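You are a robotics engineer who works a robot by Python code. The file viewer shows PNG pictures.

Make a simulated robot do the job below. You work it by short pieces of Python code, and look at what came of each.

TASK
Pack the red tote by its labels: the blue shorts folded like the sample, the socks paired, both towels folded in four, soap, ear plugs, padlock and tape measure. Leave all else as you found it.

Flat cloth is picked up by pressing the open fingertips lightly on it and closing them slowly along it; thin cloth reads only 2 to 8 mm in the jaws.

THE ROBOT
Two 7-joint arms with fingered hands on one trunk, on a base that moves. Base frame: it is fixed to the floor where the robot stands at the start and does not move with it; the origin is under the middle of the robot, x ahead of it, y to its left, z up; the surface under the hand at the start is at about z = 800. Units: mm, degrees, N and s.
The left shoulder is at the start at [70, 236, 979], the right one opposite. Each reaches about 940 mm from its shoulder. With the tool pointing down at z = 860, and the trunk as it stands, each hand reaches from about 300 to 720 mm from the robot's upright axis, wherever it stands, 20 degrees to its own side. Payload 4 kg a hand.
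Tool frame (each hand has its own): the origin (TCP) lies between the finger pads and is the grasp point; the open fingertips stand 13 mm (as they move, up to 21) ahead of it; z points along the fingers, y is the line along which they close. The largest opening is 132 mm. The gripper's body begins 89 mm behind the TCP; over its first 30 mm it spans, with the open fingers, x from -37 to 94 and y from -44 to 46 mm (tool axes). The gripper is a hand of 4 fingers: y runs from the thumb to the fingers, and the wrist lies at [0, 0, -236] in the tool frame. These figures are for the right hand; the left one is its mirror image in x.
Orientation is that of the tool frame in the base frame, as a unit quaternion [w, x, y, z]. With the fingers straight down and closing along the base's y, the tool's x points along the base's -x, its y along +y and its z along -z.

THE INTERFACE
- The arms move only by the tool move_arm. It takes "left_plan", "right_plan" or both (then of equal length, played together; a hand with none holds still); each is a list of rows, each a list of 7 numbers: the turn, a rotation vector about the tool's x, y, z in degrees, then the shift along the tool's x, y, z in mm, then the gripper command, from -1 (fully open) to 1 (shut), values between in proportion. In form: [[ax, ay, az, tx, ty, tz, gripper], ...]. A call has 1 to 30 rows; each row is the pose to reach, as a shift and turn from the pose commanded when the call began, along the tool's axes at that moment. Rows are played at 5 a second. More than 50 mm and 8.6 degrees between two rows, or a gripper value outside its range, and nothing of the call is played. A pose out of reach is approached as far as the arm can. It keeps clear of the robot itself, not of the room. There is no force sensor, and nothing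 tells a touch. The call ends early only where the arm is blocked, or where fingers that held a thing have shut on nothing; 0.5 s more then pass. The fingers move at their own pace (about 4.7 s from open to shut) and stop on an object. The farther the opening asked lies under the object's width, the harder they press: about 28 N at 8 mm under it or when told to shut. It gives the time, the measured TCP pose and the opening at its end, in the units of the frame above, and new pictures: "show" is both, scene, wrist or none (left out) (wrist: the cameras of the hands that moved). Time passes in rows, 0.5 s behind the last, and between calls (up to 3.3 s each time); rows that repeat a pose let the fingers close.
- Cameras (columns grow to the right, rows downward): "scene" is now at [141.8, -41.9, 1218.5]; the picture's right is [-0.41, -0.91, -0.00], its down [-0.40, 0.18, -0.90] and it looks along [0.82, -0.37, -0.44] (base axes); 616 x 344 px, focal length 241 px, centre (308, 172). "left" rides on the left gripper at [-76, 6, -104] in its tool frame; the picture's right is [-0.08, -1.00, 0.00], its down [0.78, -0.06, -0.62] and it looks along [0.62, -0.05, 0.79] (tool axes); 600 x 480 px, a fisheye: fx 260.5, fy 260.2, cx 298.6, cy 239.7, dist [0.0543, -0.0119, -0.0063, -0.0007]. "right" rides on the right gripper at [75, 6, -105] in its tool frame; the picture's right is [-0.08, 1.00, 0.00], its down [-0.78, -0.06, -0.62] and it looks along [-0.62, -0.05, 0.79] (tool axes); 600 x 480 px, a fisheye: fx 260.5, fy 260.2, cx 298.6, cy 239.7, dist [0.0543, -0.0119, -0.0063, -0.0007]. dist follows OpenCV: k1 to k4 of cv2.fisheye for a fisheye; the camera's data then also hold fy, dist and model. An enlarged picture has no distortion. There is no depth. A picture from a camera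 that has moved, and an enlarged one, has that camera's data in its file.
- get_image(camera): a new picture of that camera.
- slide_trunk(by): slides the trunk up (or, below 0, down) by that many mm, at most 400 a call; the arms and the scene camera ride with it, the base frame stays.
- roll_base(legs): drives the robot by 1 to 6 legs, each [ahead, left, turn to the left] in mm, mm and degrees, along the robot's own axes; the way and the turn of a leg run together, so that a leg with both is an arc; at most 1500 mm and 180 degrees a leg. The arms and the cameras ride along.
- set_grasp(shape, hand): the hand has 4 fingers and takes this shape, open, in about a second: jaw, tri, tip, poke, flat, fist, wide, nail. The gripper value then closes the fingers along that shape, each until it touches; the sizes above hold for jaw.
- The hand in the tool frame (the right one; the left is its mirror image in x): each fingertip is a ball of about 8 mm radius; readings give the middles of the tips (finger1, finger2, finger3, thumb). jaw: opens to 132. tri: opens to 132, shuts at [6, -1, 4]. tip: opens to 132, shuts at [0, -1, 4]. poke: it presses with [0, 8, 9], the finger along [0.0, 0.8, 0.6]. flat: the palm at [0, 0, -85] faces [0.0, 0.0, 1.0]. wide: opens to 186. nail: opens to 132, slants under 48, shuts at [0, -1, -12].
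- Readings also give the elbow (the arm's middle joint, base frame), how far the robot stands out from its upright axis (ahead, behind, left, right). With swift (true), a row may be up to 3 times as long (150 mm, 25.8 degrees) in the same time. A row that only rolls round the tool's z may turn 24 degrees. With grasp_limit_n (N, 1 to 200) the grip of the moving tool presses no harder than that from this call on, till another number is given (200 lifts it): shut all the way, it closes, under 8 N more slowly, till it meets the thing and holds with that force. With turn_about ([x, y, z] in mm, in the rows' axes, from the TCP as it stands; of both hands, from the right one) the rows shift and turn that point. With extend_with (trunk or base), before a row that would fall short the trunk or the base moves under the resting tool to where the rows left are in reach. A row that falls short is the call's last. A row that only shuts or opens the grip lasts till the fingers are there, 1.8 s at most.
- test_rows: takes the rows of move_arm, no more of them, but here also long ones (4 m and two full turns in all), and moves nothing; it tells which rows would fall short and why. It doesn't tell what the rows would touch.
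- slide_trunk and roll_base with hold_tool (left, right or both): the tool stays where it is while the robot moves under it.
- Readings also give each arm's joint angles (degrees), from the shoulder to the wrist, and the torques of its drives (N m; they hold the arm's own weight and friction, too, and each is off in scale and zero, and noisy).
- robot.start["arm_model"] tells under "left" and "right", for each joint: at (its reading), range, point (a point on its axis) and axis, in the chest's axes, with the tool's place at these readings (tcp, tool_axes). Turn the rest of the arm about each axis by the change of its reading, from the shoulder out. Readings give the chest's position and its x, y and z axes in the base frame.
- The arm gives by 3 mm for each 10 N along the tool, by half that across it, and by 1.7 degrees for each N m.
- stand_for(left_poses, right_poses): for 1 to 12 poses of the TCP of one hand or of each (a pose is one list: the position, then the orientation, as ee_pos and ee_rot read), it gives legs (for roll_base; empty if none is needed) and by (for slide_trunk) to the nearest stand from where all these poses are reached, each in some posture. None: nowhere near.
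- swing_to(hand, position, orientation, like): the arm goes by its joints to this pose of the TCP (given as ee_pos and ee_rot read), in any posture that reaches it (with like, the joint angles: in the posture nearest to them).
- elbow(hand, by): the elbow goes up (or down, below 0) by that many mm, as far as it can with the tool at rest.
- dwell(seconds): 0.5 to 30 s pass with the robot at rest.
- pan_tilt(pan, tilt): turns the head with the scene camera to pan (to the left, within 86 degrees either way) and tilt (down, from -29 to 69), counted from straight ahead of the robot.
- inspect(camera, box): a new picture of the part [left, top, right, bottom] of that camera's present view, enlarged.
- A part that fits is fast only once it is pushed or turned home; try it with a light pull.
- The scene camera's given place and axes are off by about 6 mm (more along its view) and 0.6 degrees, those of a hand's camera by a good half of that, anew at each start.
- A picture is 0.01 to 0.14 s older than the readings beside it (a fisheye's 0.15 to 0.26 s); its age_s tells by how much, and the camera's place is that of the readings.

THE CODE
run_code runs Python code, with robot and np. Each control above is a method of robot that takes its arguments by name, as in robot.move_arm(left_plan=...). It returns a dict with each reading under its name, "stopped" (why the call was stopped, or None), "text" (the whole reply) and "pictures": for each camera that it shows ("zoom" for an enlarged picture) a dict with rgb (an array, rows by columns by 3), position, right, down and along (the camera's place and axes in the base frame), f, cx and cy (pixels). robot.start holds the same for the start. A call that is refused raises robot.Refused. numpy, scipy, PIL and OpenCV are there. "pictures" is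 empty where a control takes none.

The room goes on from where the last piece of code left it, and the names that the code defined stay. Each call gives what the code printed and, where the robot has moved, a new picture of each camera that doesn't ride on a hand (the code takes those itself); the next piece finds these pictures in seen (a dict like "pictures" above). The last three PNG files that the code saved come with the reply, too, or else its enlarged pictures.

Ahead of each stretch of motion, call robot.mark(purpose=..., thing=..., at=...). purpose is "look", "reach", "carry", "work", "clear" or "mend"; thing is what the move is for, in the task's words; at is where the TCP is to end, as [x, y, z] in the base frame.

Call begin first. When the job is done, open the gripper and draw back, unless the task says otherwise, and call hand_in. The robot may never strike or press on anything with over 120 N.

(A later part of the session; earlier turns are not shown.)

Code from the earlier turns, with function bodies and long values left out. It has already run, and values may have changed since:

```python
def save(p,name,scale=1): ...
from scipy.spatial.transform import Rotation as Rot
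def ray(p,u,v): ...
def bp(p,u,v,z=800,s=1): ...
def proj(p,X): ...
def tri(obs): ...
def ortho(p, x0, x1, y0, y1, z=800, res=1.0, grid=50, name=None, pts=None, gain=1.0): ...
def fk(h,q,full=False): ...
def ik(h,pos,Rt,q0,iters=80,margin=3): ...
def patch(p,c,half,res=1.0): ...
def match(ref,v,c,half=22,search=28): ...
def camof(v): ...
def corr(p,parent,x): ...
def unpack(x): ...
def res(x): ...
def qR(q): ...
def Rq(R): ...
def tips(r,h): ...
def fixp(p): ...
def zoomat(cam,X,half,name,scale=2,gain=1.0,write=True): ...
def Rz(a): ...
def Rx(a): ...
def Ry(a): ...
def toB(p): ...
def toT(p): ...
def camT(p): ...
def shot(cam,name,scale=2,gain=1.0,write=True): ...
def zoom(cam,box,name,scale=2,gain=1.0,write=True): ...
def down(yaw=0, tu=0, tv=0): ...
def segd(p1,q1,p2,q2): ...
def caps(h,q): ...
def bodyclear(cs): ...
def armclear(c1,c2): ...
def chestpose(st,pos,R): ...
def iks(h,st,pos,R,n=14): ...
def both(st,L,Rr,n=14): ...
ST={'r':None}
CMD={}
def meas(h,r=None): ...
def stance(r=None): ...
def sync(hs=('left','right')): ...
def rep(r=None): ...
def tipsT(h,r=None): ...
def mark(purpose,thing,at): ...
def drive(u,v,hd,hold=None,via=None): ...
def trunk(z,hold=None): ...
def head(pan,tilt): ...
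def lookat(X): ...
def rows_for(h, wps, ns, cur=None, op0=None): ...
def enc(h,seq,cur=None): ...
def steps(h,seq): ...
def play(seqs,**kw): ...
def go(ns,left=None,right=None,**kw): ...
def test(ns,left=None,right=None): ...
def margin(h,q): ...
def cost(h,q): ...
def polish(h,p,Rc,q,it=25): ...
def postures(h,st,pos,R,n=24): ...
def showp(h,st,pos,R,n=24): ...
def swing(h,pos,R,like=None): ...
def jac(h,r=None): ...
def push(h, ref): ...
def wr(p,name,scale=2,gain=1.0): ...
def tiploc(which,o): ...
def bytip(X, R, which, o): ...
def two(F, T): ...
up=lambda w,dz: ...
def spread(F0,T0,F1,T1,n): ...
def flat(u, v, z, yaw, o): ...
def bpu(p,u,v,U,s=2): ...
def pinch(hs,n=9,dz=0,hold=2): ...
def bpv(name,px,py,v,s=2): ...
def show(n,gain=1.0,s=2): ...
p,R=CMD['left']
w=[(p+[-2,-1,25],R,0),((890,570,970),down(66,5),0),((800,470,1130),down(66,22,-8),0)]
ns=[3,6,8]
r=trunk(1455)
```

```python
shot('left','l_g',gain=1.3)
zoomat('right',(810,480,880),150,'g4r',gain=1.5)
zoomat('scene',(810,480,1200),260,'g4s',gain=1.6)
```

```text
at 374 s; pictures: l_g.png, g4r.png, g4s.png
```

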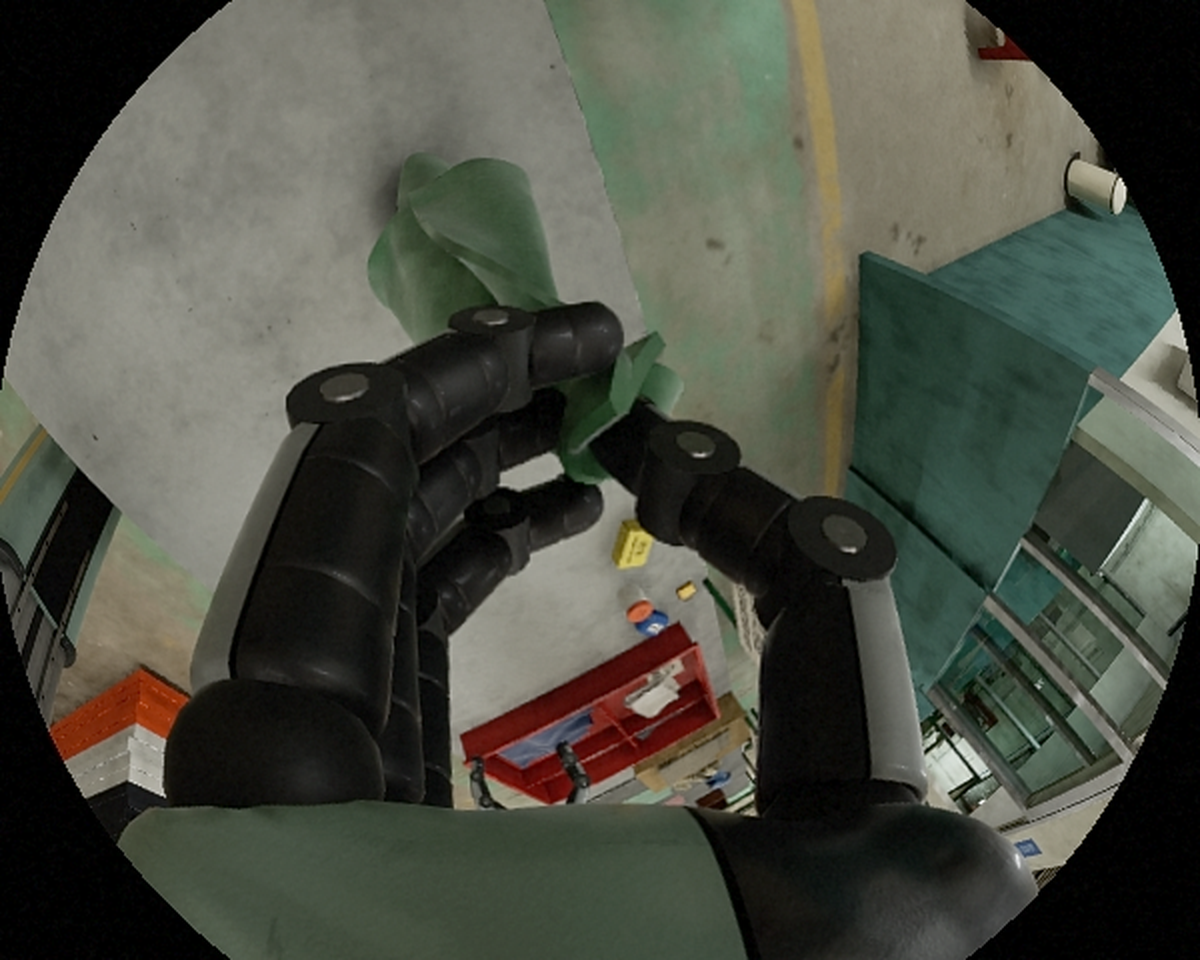

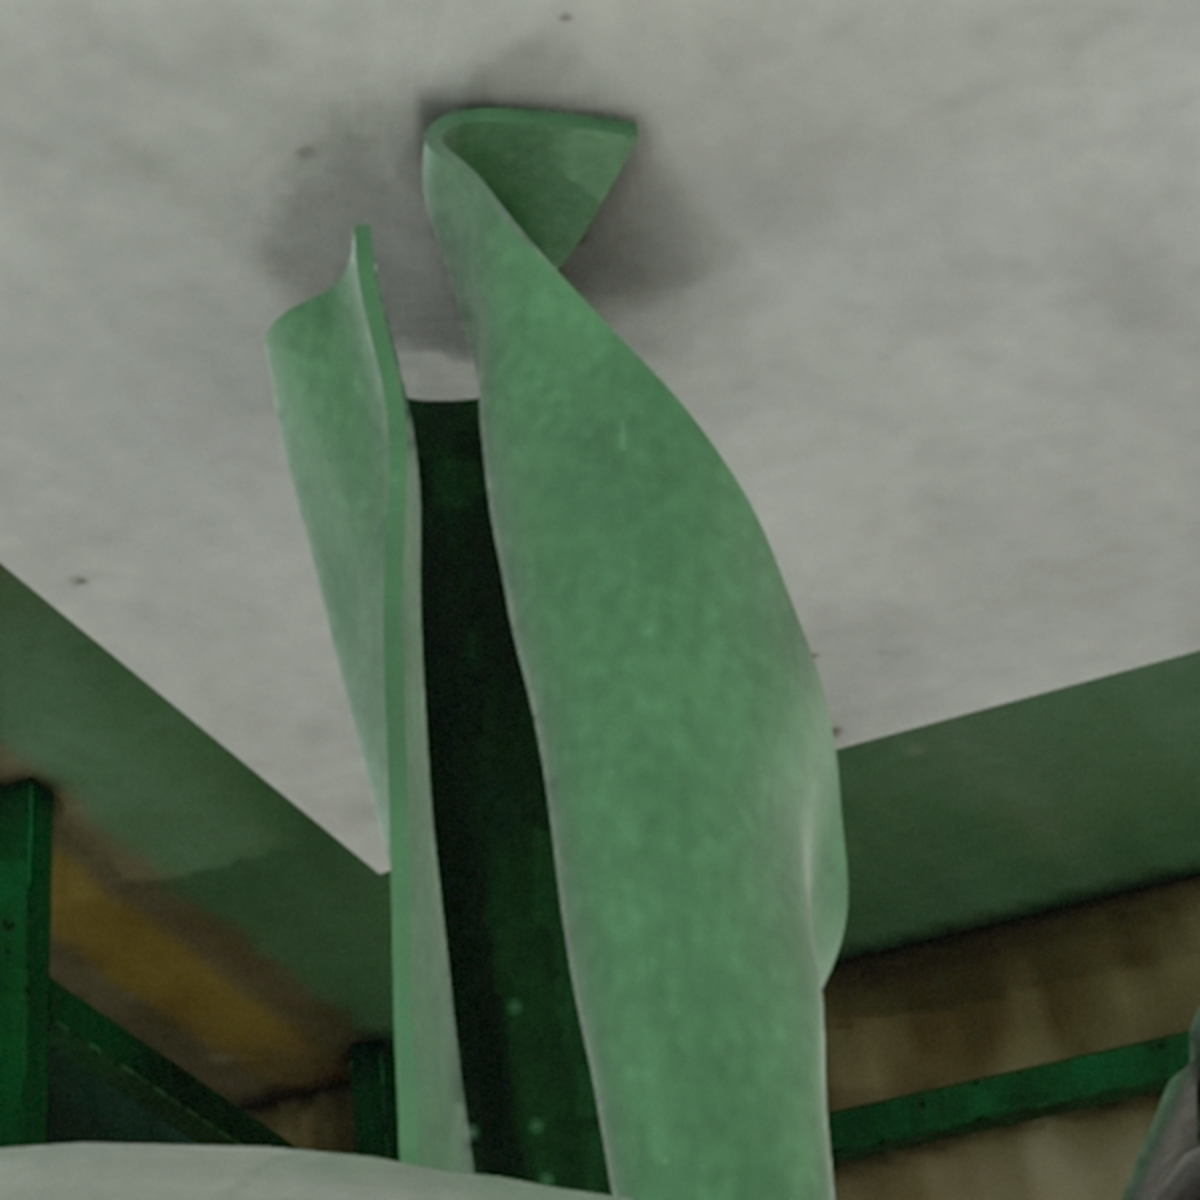

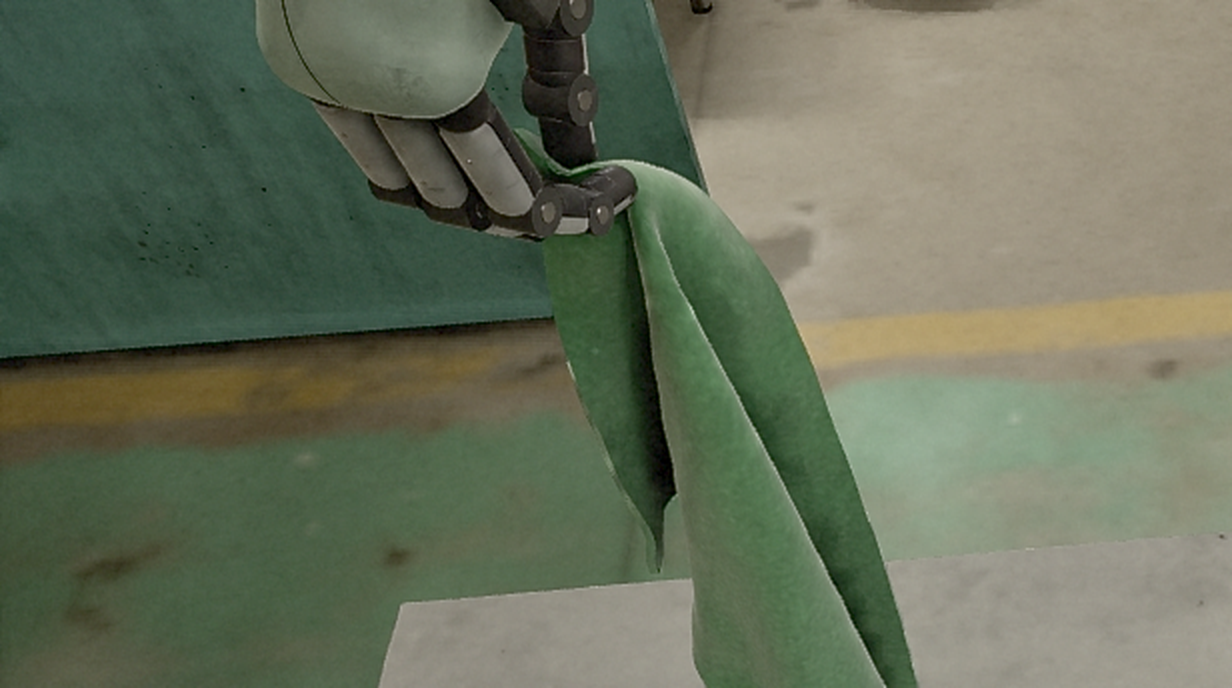

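```python
zoomat('scene',(815,470,860),130,'g4',gain=1.6)
zoomat('left',(815,500,1050),130,'g4l',gain=1.5)
for z in (950,1000,1030,1060,1090): print(z,bp('g4s',657,572,z,2).round())
```

```text
950 [889. 539. 950.]
1000 [ 847.  521. 1000.]
1030 [ 823.  511. 1030.]
1060 [ 798.  500. 1060.]
1090 [ 773.  489. 1090.]
at 374 s; pictures: g4.png, g4l.png
```

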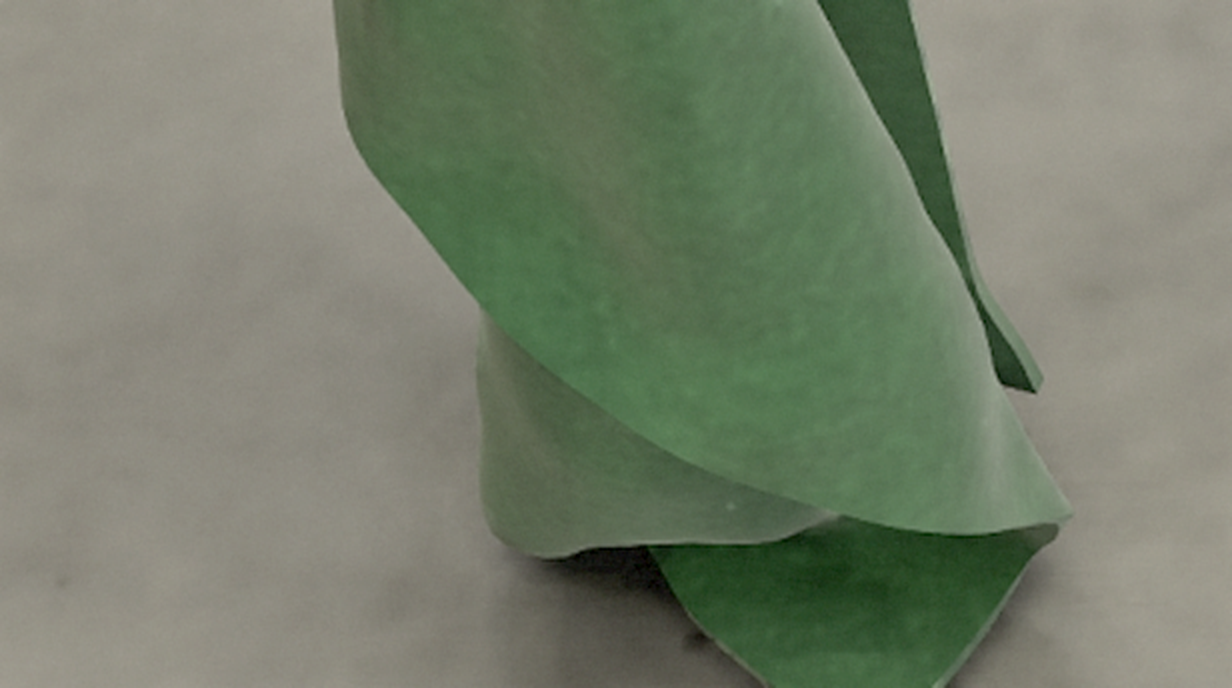

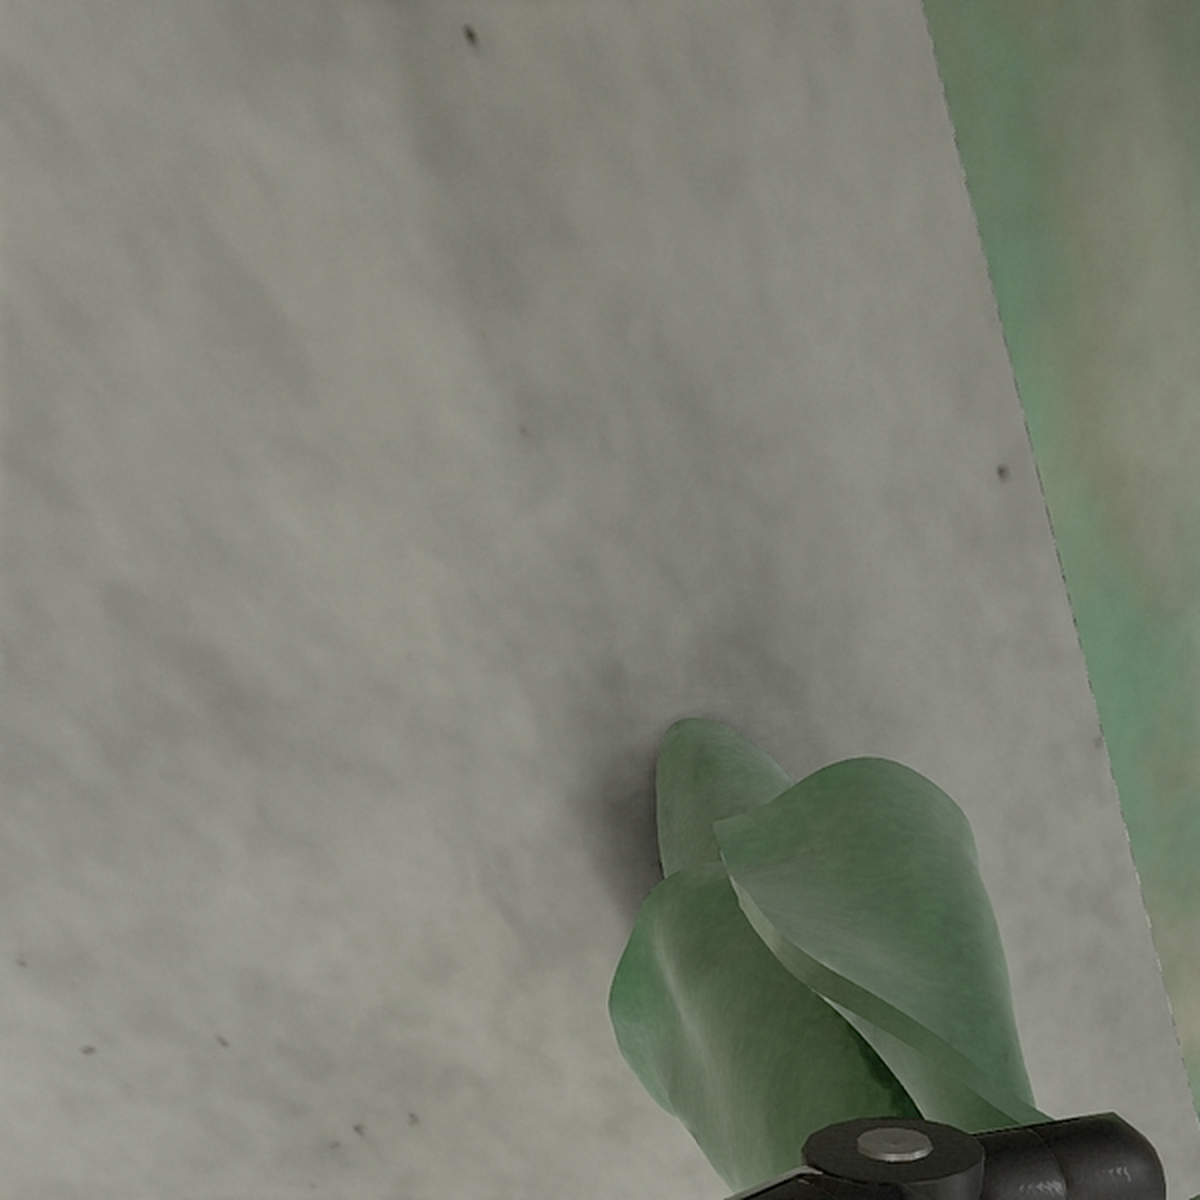

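```python
print('A',tri([('g4s',657,572,2),('g4l',715,823,2)]))
print('C',tri([('g4',1038,385,2),('g4r',362,228,2)]))
print('bend',tri([('g4',1068,518,2),('g4r',428,135,2)]))
print('D',bp('g4r',637,130,804,2).round())
print('Cedge',tri([('g4',975,270,2),('g4r',392,400,2)]))
print(tipsT('left').round())
```

```text
A (array([ 800. ,  500.8, 1057.2]), [0.1, 0.1])
C (array([813. , 384.8, 837.2]), [0.2, 0.2])
bend (array([789.6, 380.7, 820.1]), [1.0, 1.0])
D [752. 428. 804.]
Cedge (array([813.6, 392.6, 882.1]), [1.3, 1.3])
[[ 806.  492. 1305.]
 [ 791.  473. 1297.]
 [ 789.  449. 1305.]
 [ 806.  467. 1311.]]
at 374 s; pictures: none, as the robot has not moved
```

```python
S0=stance().copy(); HD=S0[2]
def W(x,y,z): return Rz(HD)@np.array([x,y,0.])+[S0[0],S0[1],z]
def Wi(p): q=Rz(HD).T@(np.array(p,float)-[S0[0],S0[1],0]); return q
def dn(yaw=90,tu=0,tv=0): return Rz(HD)@down(yaw,tu,tv)
print(Wi(CMD['left'][0]).round(),Wi([813,385,837]).round(),Wi([790,381,820]).round(),Wi([752,428,804]).round(),Wi(CMD['right'][0]).round())
for p,R in [(W(520,240,1320),dn(93,30,0)),(W(520,240,1320),dn(93,30,-10)),(W(540,220,1380),dn(93,45,-10))]:
    print(Wi(p)); test([10],left=[(p,R,0)]); showp('left',S0,p,R)
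for p,R in [(W(520,165,880),dn(90,0,45)),(W(520,165,880),dn(90,15,55)),(W(540,145,940),dn(90,15,55))]:
    print(Wi(p)); showp('right',S0,p,R)
```

```text
[ 483.  418. 1310.] [534. 349. 837.] [516. 335. 820.] [460. 359. 804.] [ 549. -158. 1140.]
[ 520.  240. 1320.]
left max step [23.2  1. ]
every row is in reach
left fingertips at the last pose, as now bent (base frame): [[730.0, 375.0, 1314.0], [716.0, 356.0, 1308.0], [713.0, 332.0, 1316.0], [730.0, 351.0, 1322.0]]
   left [141, 50, -123, 130, -69, 0, -11] margin 13 body 163 elbow [233. 487. 177.]
   left [-31, 134, 46, 131, -61, 2, -9] margin 12 body 160 elbow [218. 471. 211.]
[ 520.  240. 1320.]
left max step [23.2  1.8]
every row is in reach
left fingertips at the last pose, as now bent (base frame): [[729.0, 374.0, 1311.0], [715.0, 354.0, 1308.0], [713.0, 332.0, 1321.0], [730.0, 351.0, 1322.0]]
   left [-28, 126, 41, 131, -54, 3, -12] margin 13 body 177 elbow [191. 505. 186.]
   left [136, 61, -117, 130, -67, 1, -15] margin 13 body 177 elbow [213. 526. 130.]
[ 540.  220. 1380.]
left max step [27.7  3.2]
every row is in reach
left fingertips at the last pose, as now bent (base frame): [[741.0, 347.0, 1370.0], [728.0, 326.0, 1366.0], [724.0, 305.0, 1380.0], [740.0, 325.0, 1384.0]]
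   left [-26, 127, 47, 136, -56, -9, -5] margin 8 body 143 elbow [184. 501. 196.]
   left [139, 59, -113, 135, -67, -10, -7] margin 8 body 146 elbow [210. 519. 148.]
[520. 165. 880.]
   right [53, 5, -94, 52, -32, 11, -51] margin 27 body 150 elbow [ 347. -232. -208.]
   right [40, 0, -56, 45, -51, -8, -81] margin 23 body 123 elbow [ 305. -210. -254.]
[520. 165. 880.]
   right [40, 13, -84, 64, -14, 1, -60] margin 35 body 154 elbow [ 292. -281. -262.]
   right [30, 10, -64, 63, -26, -3, -77] margin 33 body 142 elbow [ 254. -267. -292.]
[540. 145. 940.]
   right [45, 19, -83, 75, -18, -2, -55] margin 42 body 175 elbow [ 310. -319. -235.]
at 374 s; pictures: scene
```

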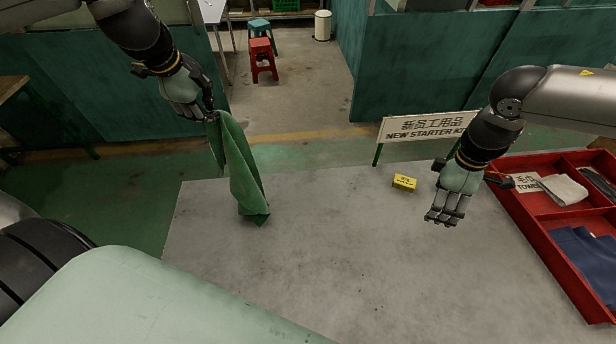

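```python
L=[(W(520,230,1325),dn(93,28,0),0)]
Rr=[(W(545,10,950),dn(90,8,50),50)]
r=test([16],left=L,right=Rr)
if 'short' not in r['text']:
    mark('reach','green towel',W(560,175,880))
    go([16],left=L,right=Rr)
    lookat(W(540,120,950))
    rep()
    shot('scene','s_g',gain=1.2); shot('right','r_g',gain=1.3)
    zoomat('scene',W(550,170,900),170,'g4',gain=1.6)
```

```text
left max step [15.4  0.5]
right max step [20.3  4.1]
every row is in reach
left fingertips at the last pose, as now bent (base frame): [[725.0, 366.0, 1320.0], [711.0, 347.0, 1313.0], [709.0, 323.0, 1322.0], [726.0, 342.0, 1327.0]]
right fingertips at the last pose, as now bent (base frame): [[607.0, 147.0, 924.0], [613.0, 161.0, 942.0], [619.0, 174.0, 959.0], [710.0, 106.0, 953.0]]
t 379.7 stopped None stance [ 178.2  322.3  -27.5 1454.4]
 left [ 745.4  286.  1325.3] open 5.2 d=[-0.2 -0.2  0.3] dR=[-0.1 -0.2 -0.1] q [143, 48, -123, 130, -69, 4, -8] tq [12.8, -5.8, 7.5, -4.4]
 right [666.3  78.4 950.6] open 50.6 d=[ 0.  -1.2  0.6] dR=[-0.   0.   0.1] q [66, 34, -110, 84, -12, 12, -40] tq [22.9, 2.2, 10.8, 1.0]
at 381 s; pictures: scene, s_g.png, r_g.png, g4.png
```

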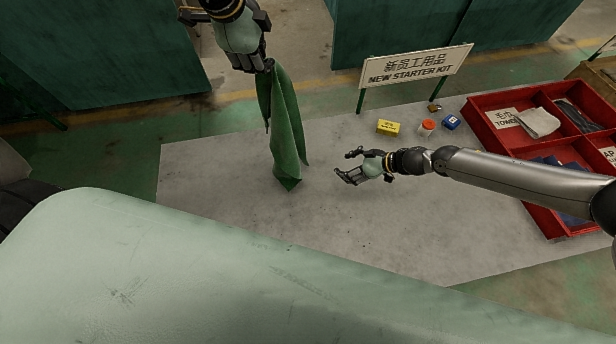

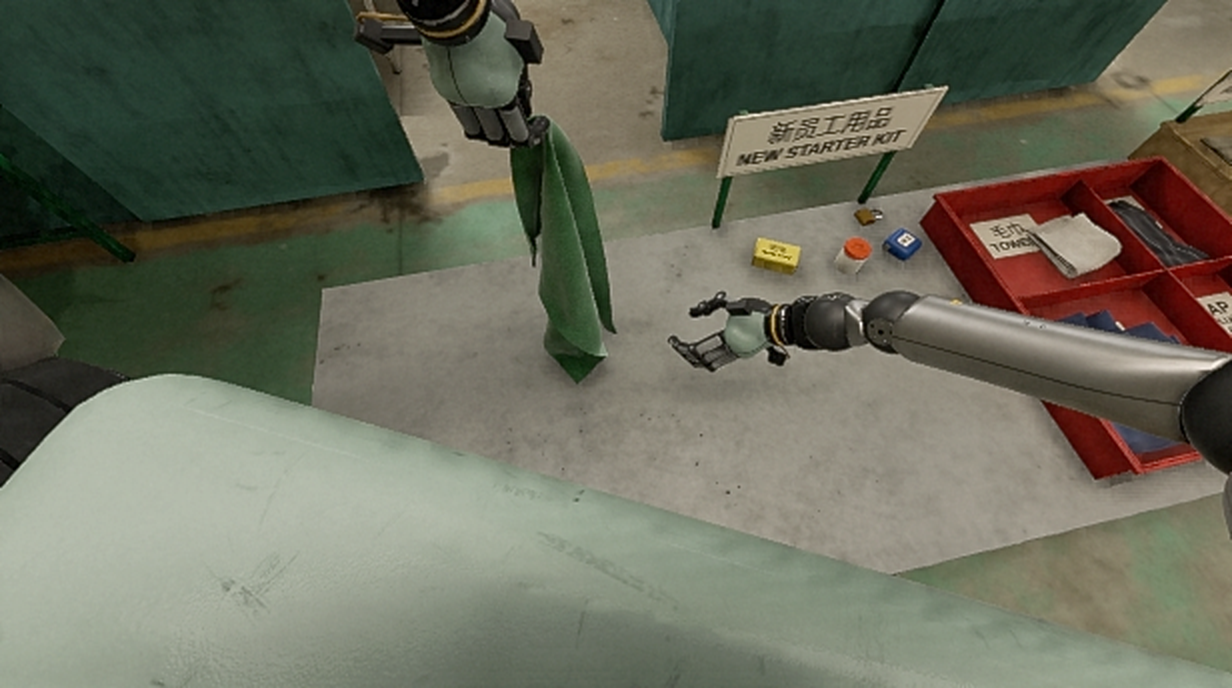

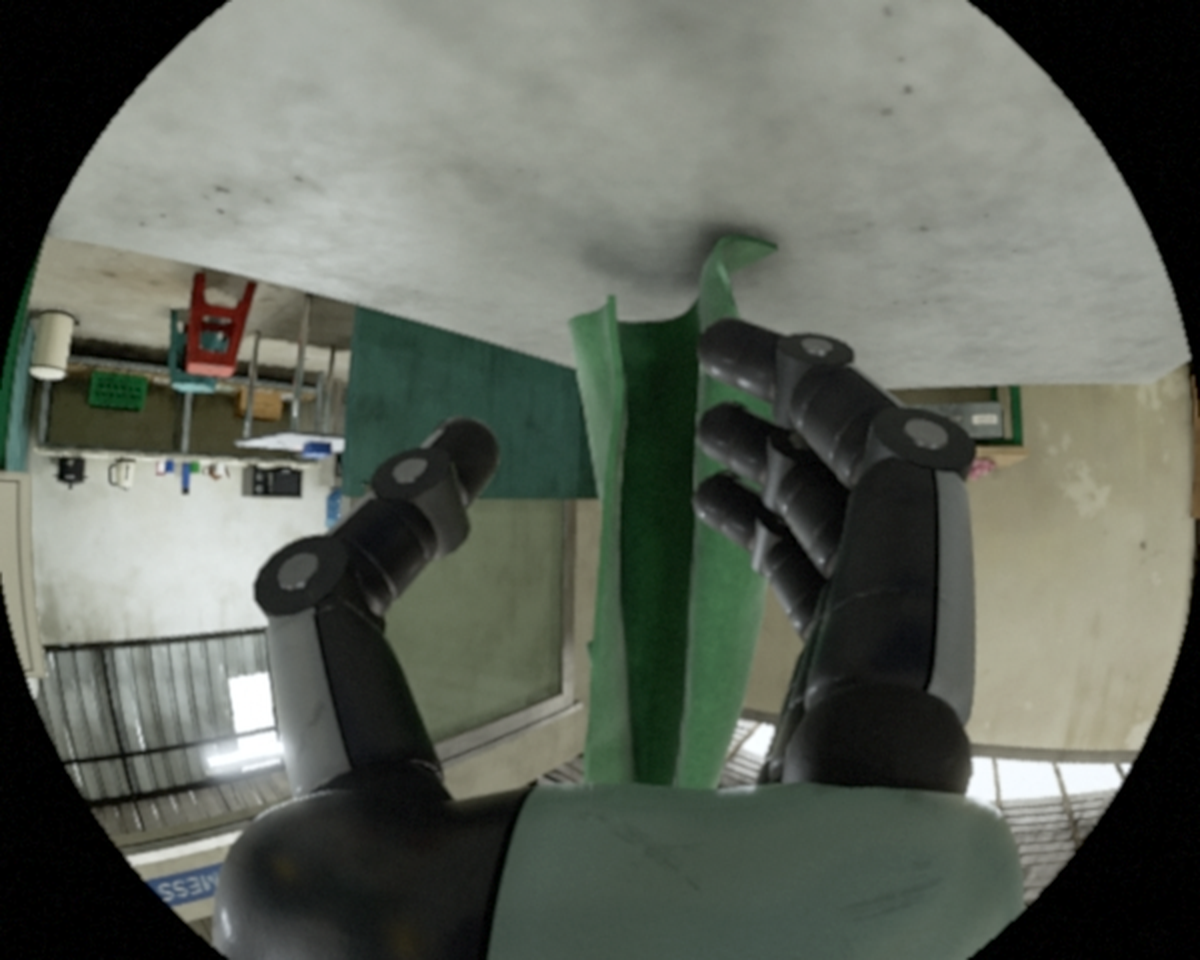

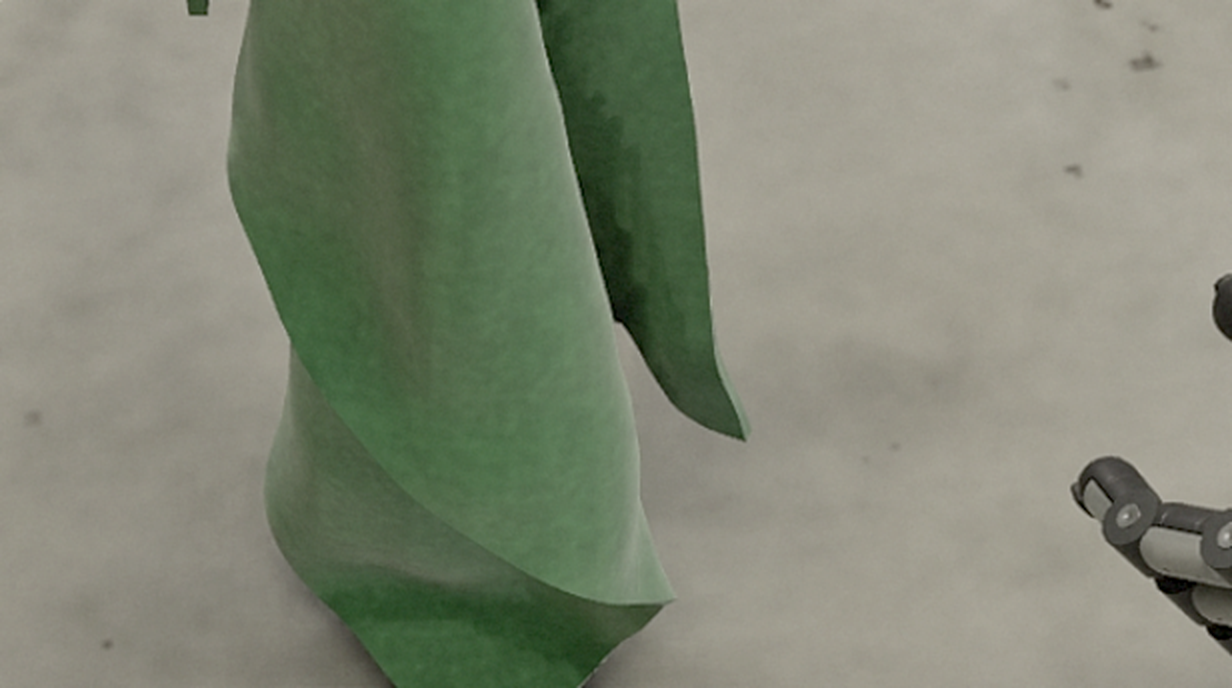

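```python
zoomat('right',W(575,175,880),90,'g4r',gain=1.5)
zoomat('scene',W(560,180,880),120,'g4',gain=1.6)
```

```text
at 381 s; pictures: g4r.png, g4.png
```

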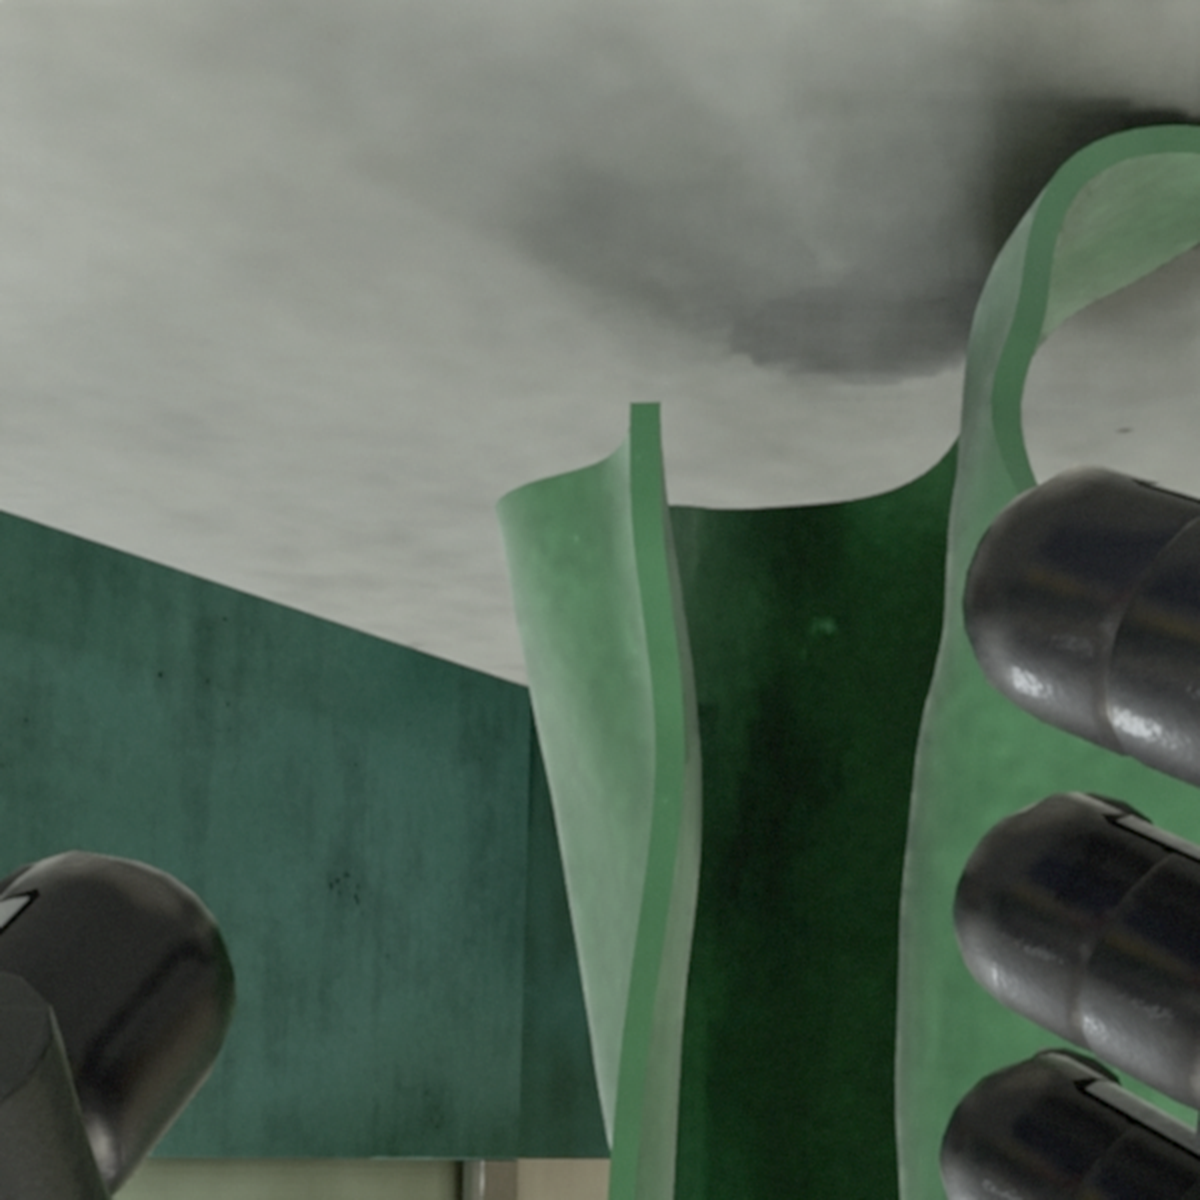

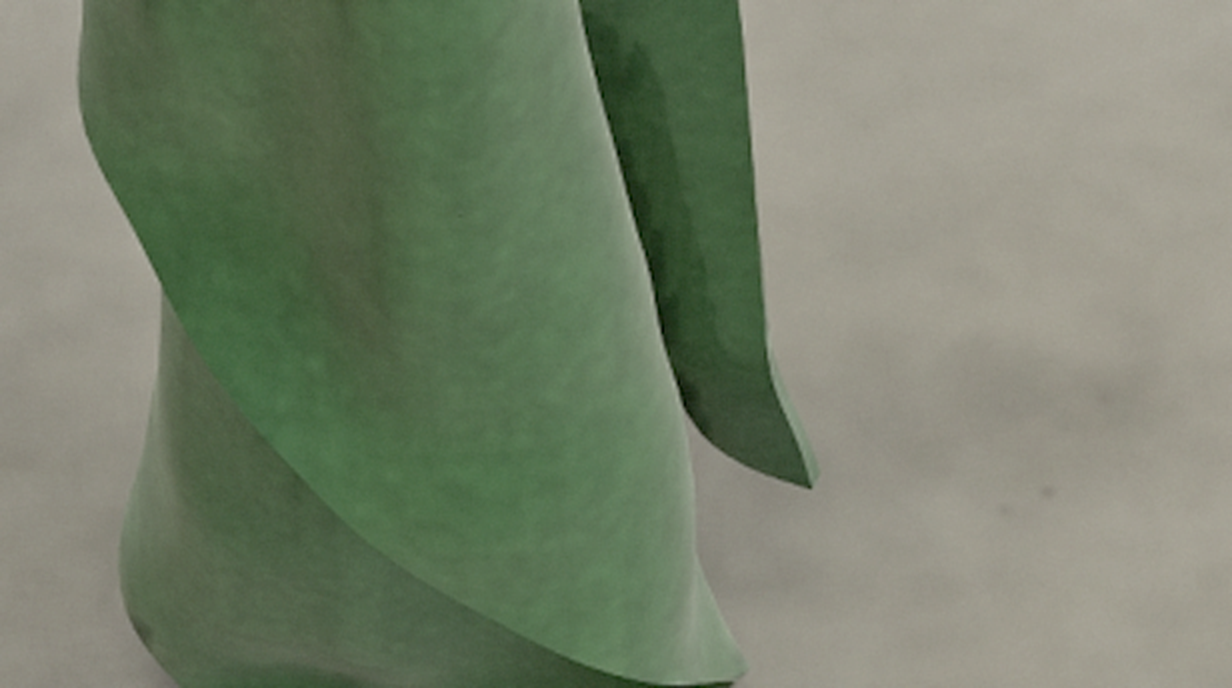

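```python
def triW(l):
    p,e=tri(l); return Wi(p).round(1),e
print('C',triW([('g4',815,483,2),('g4r',646,403,2)]))
print('edge',triW([('g4',769,350,2),('g4r',668,720,2)]),triW([('g4',750,130,2),('g4r',640,1050,2)]))
print('low edge',triW([('g4',720,452,2),('g4r',600,462,2)]),triW([('g4',683,402,2),('g4r',498,502,2)]))
print('lobe tip',triW([('g4',746,672,2),('g4r',1040,230,2)]))
print('lobe',triW([('g4',692,470,2),('g4r',945,600,2)]))
```

```text
C (array([561.9, 142.1, 853.4]), [2.7, 2.7])
edge (array([560.5, 151. , 898. ]), [0.6, 0.6]) (array([568.7, 157.9, 948.8]), [4.6, 4.6])
low edge (array([568.6, 162.9, 852.2]), [6.5, 6.5]) (array([582.9, 173.3, 852.5]), [10.9, 10.9])
lobe tip (array([515.7, 143.6, 835.9]), [6.7, 6.7])
lobe (array([528.6, 158.2, 883.9]), [8.4, 8.4])
at 381 s; pictures: none, as the robot has not moved
```

```python
Rg=Rz(HD)@Rz(-14)@down(90,0,68)
pg=W(572,176,880); zt=Rg[:,2]
print(Rz(HD).T@zt)
w=[(pg-zt*60,Rg,40),(pg,Rg,40)]
ns=[7,5]
r=test(ns,right=w)
showp('right',S0,pg,Rg)
if 'short' not in r['text']:
    mark('reach','green towel',pg)
    go(ns,right=w)
    rep()
    shot('right','r_g',gain=1.3)
    zoomat('scene',W(560,170,880),120,'g4',gain=1.6)
```

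```text
[ 0.2  0.9 -0.4]
right max step [20.3  4.4]
every row is in reach
right fingertips at the last pose, as now bent (base frame): [[720.0, 291.0, 857.0], [724.0, 297.0, 878.0], [730.0, 304.0, 900.0], [778.0, 254.0, 879.0]]
   right [44, 1, -90, 34, -6, 31, -48] margin 23 body 123 elbow [ 307. -207. -251.]
   right [47, -16, 119, 2, 37, -39, 92] margin 0 body 110 elbow [ 307. -166. -243.]
t 384.8 stopped None stance [ 178.2  322.3  -27.5 1454.3]
 left [ 745.8  287.1 1324.7] open 5.2 d=[ 0.1  0.9 -0.3] dR=[-0.  -0.1 -0.1] q [143, 48, -123, 130, -69, 4, -8] tq [12.9, -5.9, 7.6, -4.5]
 right [767.6 212.9 880.2] open 41.6 d=[ 0.7 -1.4  0.2] dR=[-0.2  0.2 -0.2] q [46, 3, -100, 39, 3, 29, -38] tq [22.6, -1.9, 7.2, 1.5]
at 385 s; pictures: scene, r_g.png, g4.png
```

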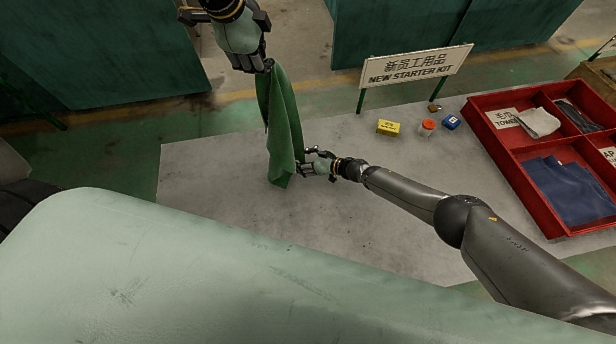

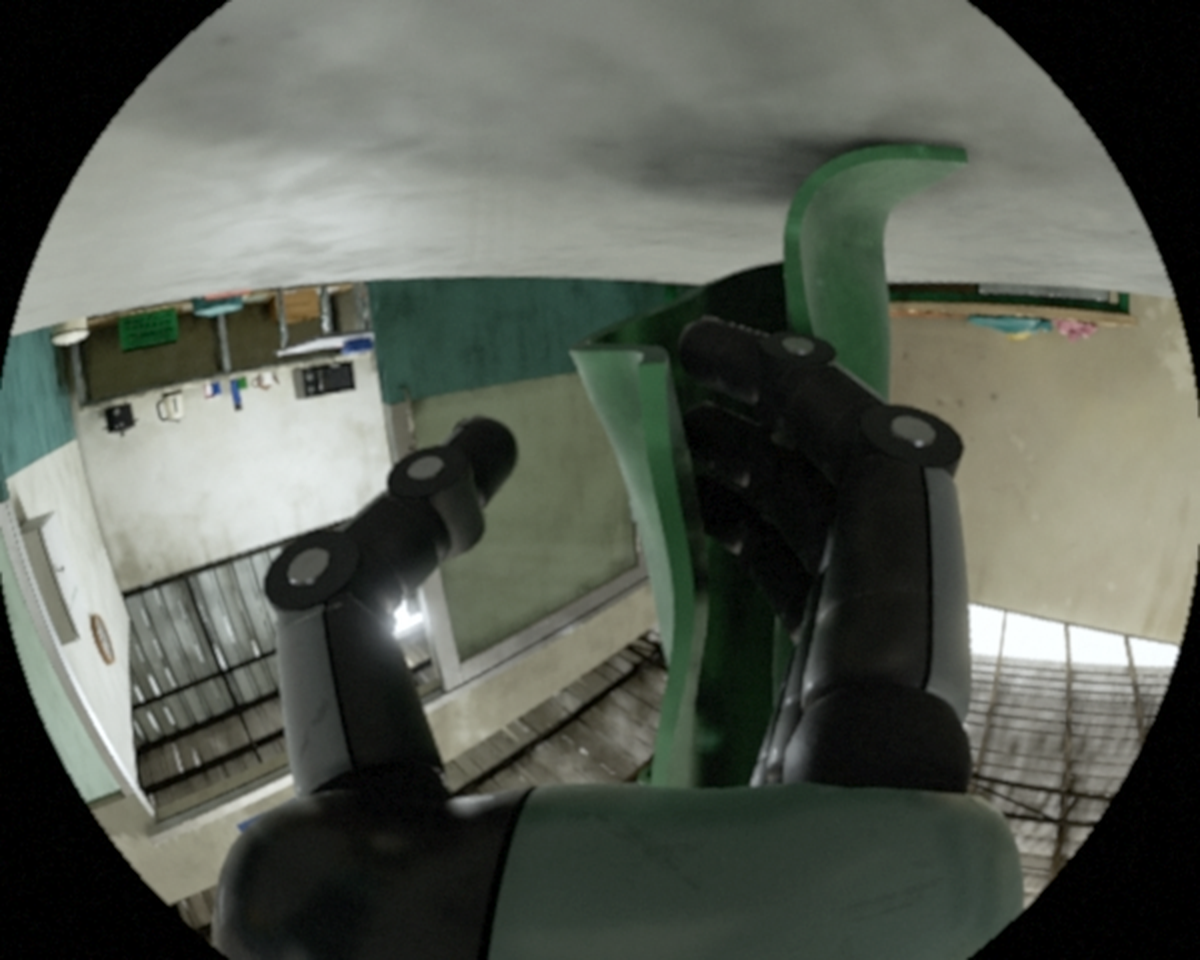

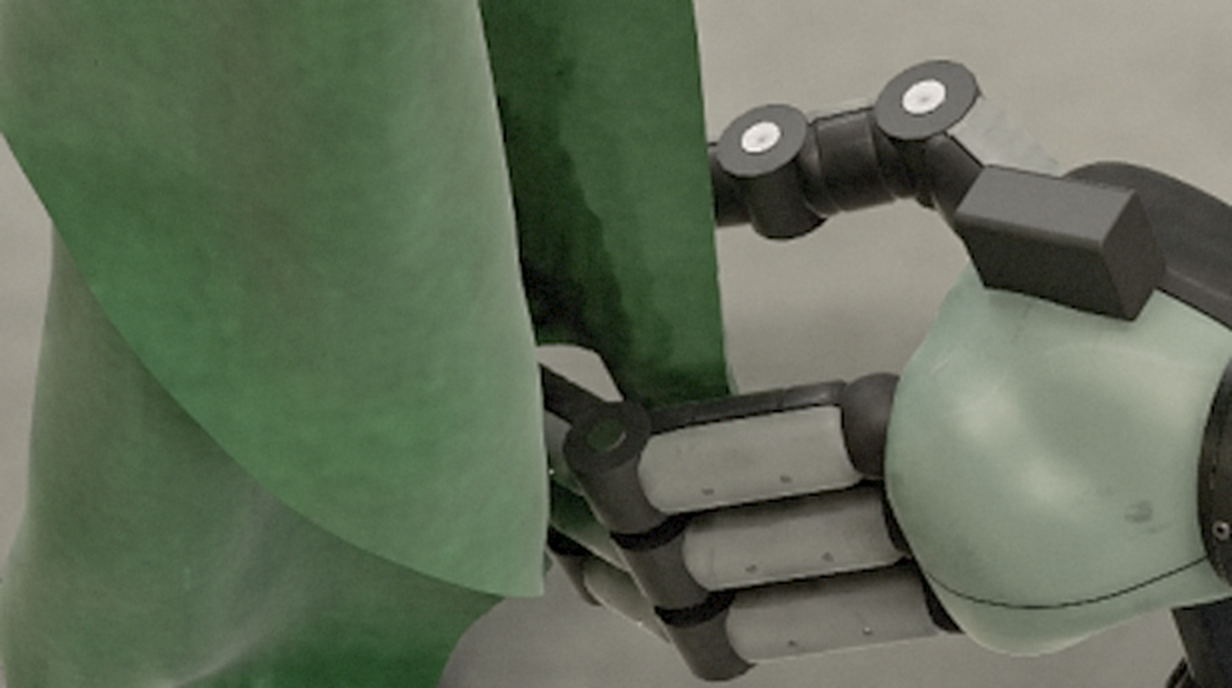

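```python
go([7,2],right=[(None,None,0),(None,None,0)],grasp_limit_n=15)
rep(); print(ST['r']['right_fingertips'])
shot('right','r_g',gain=1.3)
zoomat('scene',W(560,170,880),120,'g4',gain=1.6)
```

```text
t 390.7 stopped None stance [ 178.2  322.3  -27.5 1454.3]
 left [ 745.7  287.  1324.7] open 5.2 d=[ 0.   0.8 -0.3] dR=[-0.1 -0.2 -0.2] q [143, 48, -123, 130, -69, 4, -8] tq [13.0, -5.5, 7.5, -4.8]
 right [767.6 213.2 880.4] open 2.4 d=[ 0.7 -1.1  0.4] dR=[-0.2  0.2 -0.1] q [46, 3, -100, 40, 3, 29, -38] tq [22.0, -2.2, 7.2, 1.6]
[[23.4, 2.8, 1.2], [0.6, 12.7, 4.3], [-23.0, 3.0, 2.7], [0.5, -4.1, 1.2]]
at 391 s; pictures: scene, r_g.png, g4.png
```

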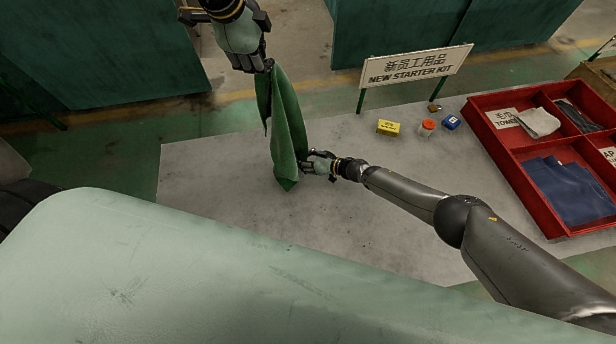

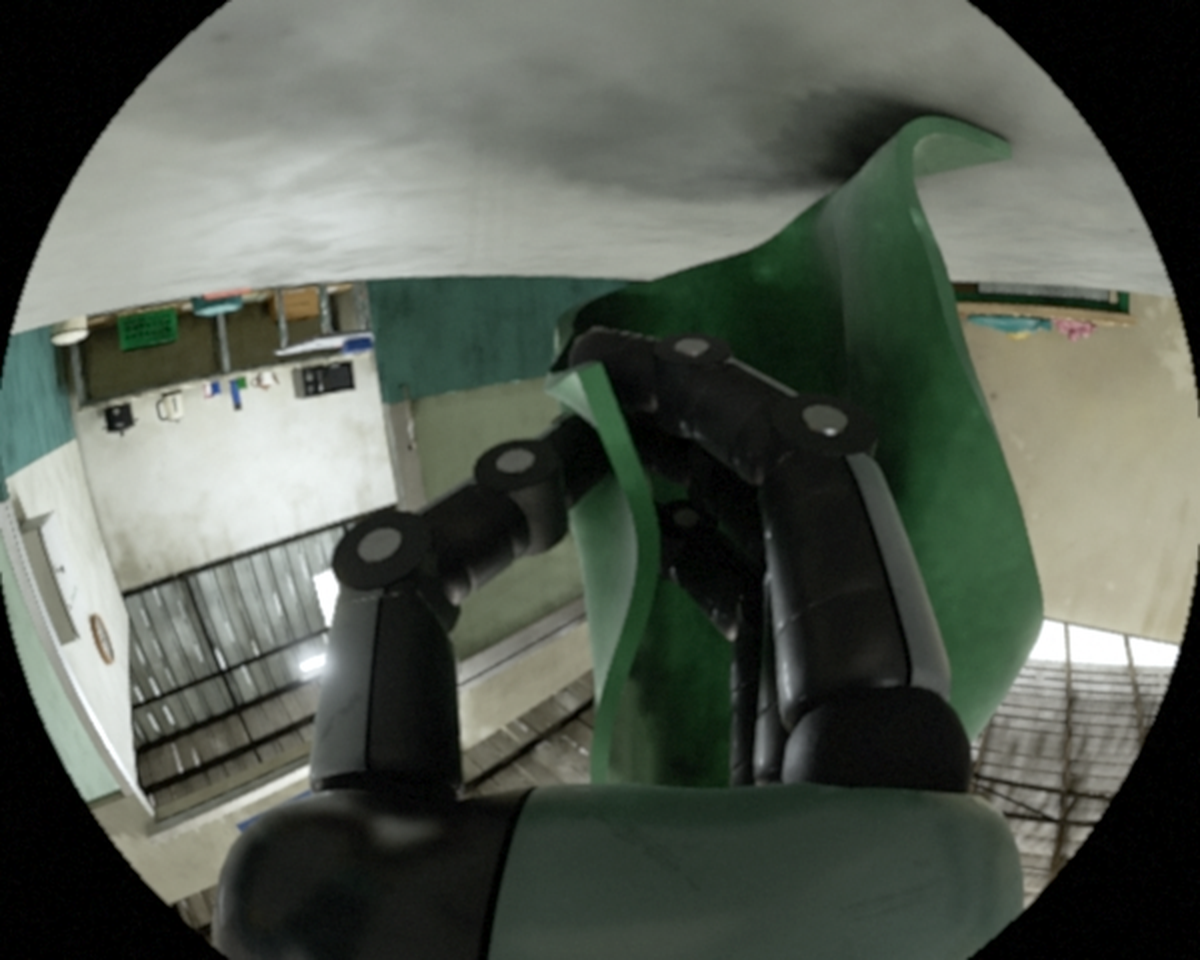

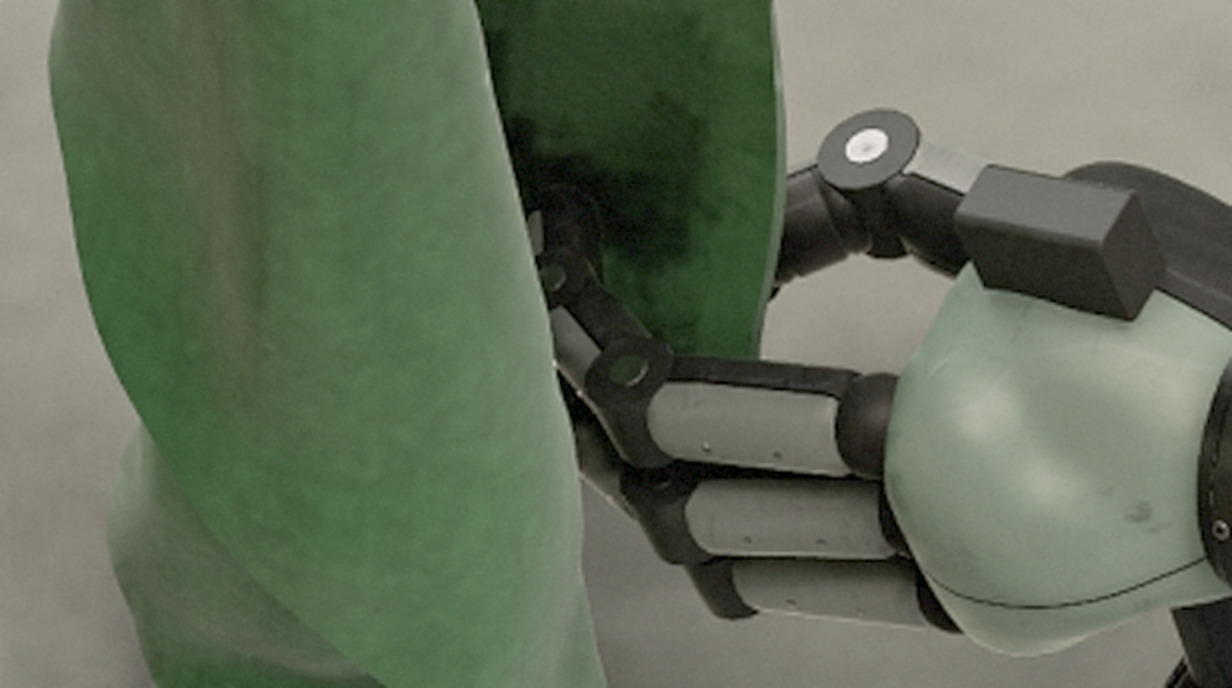

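```python
from scipy.spatial.transform import Slerp
pl,Rl=CMD['left']; pr,Rr_=CMD['right']
M0=(pl+pr)/2; h0=(pl-pr)/2; M1=W(610,0,1135); h1=Rz(HD)@np.array([0,221,-8.])
def sl(Ra,Rb,s): return Slerp([0,1],Rot.from_matrix([Ra,Rb]))(s).as_matrix()
n=24; L=[];Rr=[]
for i in range(1,n+1):
    t=i/n; s=0.5*t+0.25*(1-np.cos(np.pi*t))
    a=h0/np.linalg.norm(h0); b=h1/np.linalg.norm(h1); om=np.arccos(a@b)
    d=(np.sin((1-s)*om)*a+np.sin(s*om)*b)/np.sin(om); ln=np.linalg.norm(h0)*(1-s)+np.linalg.norm(h1)*s-6*np.sin(np.pi*s)
    M=M0+(M1-M0)*s
    L.append((M+d*ln,sl(Rl,dn(90,8,0),s),0)); Rr.append((M-d*ln,sl(Rr_,dn(90,5,-3),s),0))
print(steps('left',L),steps('right',Rr))
def testseq(seqs):
    n=len(next(iter(seqs.values()))); idx=np.unique(np.linspace(0,n-1,min(n,30)).round().astype(int))
    r=robot.test_rows(**{h+'_plan':enc(h,[s[i] for i in idx]) for h,s in seqs.items()}); print(r['text'].split('\n')[0:2]); return 'short' not in r['text']
if testseq({'left':L,'right':Rr}):
    mark('work','green towel',Rr[-1][0])
    play({'left':L,'right':Rr})
    head(0,50)
    rep()
    shot('scene','s_g',gain=1.3); shot('right','r_g',gain=1.3); shot('left','l_g',gain=1.3)
```

```text
(np.float64(14.140071494151737), np.float64(1.081139255899357)) (np.float64(26.821327369894334), np.float64(3.8378096574062894))
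['every row is in reach', 'left fingertips at the last pose, as now bent (base frame): [[805.0, 323.0, 1124.0], [788.0, 306.0, 1119.0], [787.0, 281.0, 1124.0], [806.0, 298.0, 1127.0]]']
t 399.4 stopped None stance [ 178.2  322.3  -27.5 1454.7]
 left [ 821.   236.  1127.3] open 2.8 d=[-0.3 -0.7  0.3] dR=[-0.2 -0.2 -0.1] q [112, 32, -128, 94, -59, 9, -29] tq [20.7, -1.6, 7.7, -2.8]
 right [ 617.4 -156.2 1142.8] open 0.0 d=[ 0.2 -0.8 -0.2] dR=[ 0.2 -0.1  0.3] q [109, 30, -121, 89, -68, 11, -33] tq [26.5, 0.0, 10.3, -2.7]
at 400 s; pictures: scene, s_g.png, r_g.png, l_g.png
```

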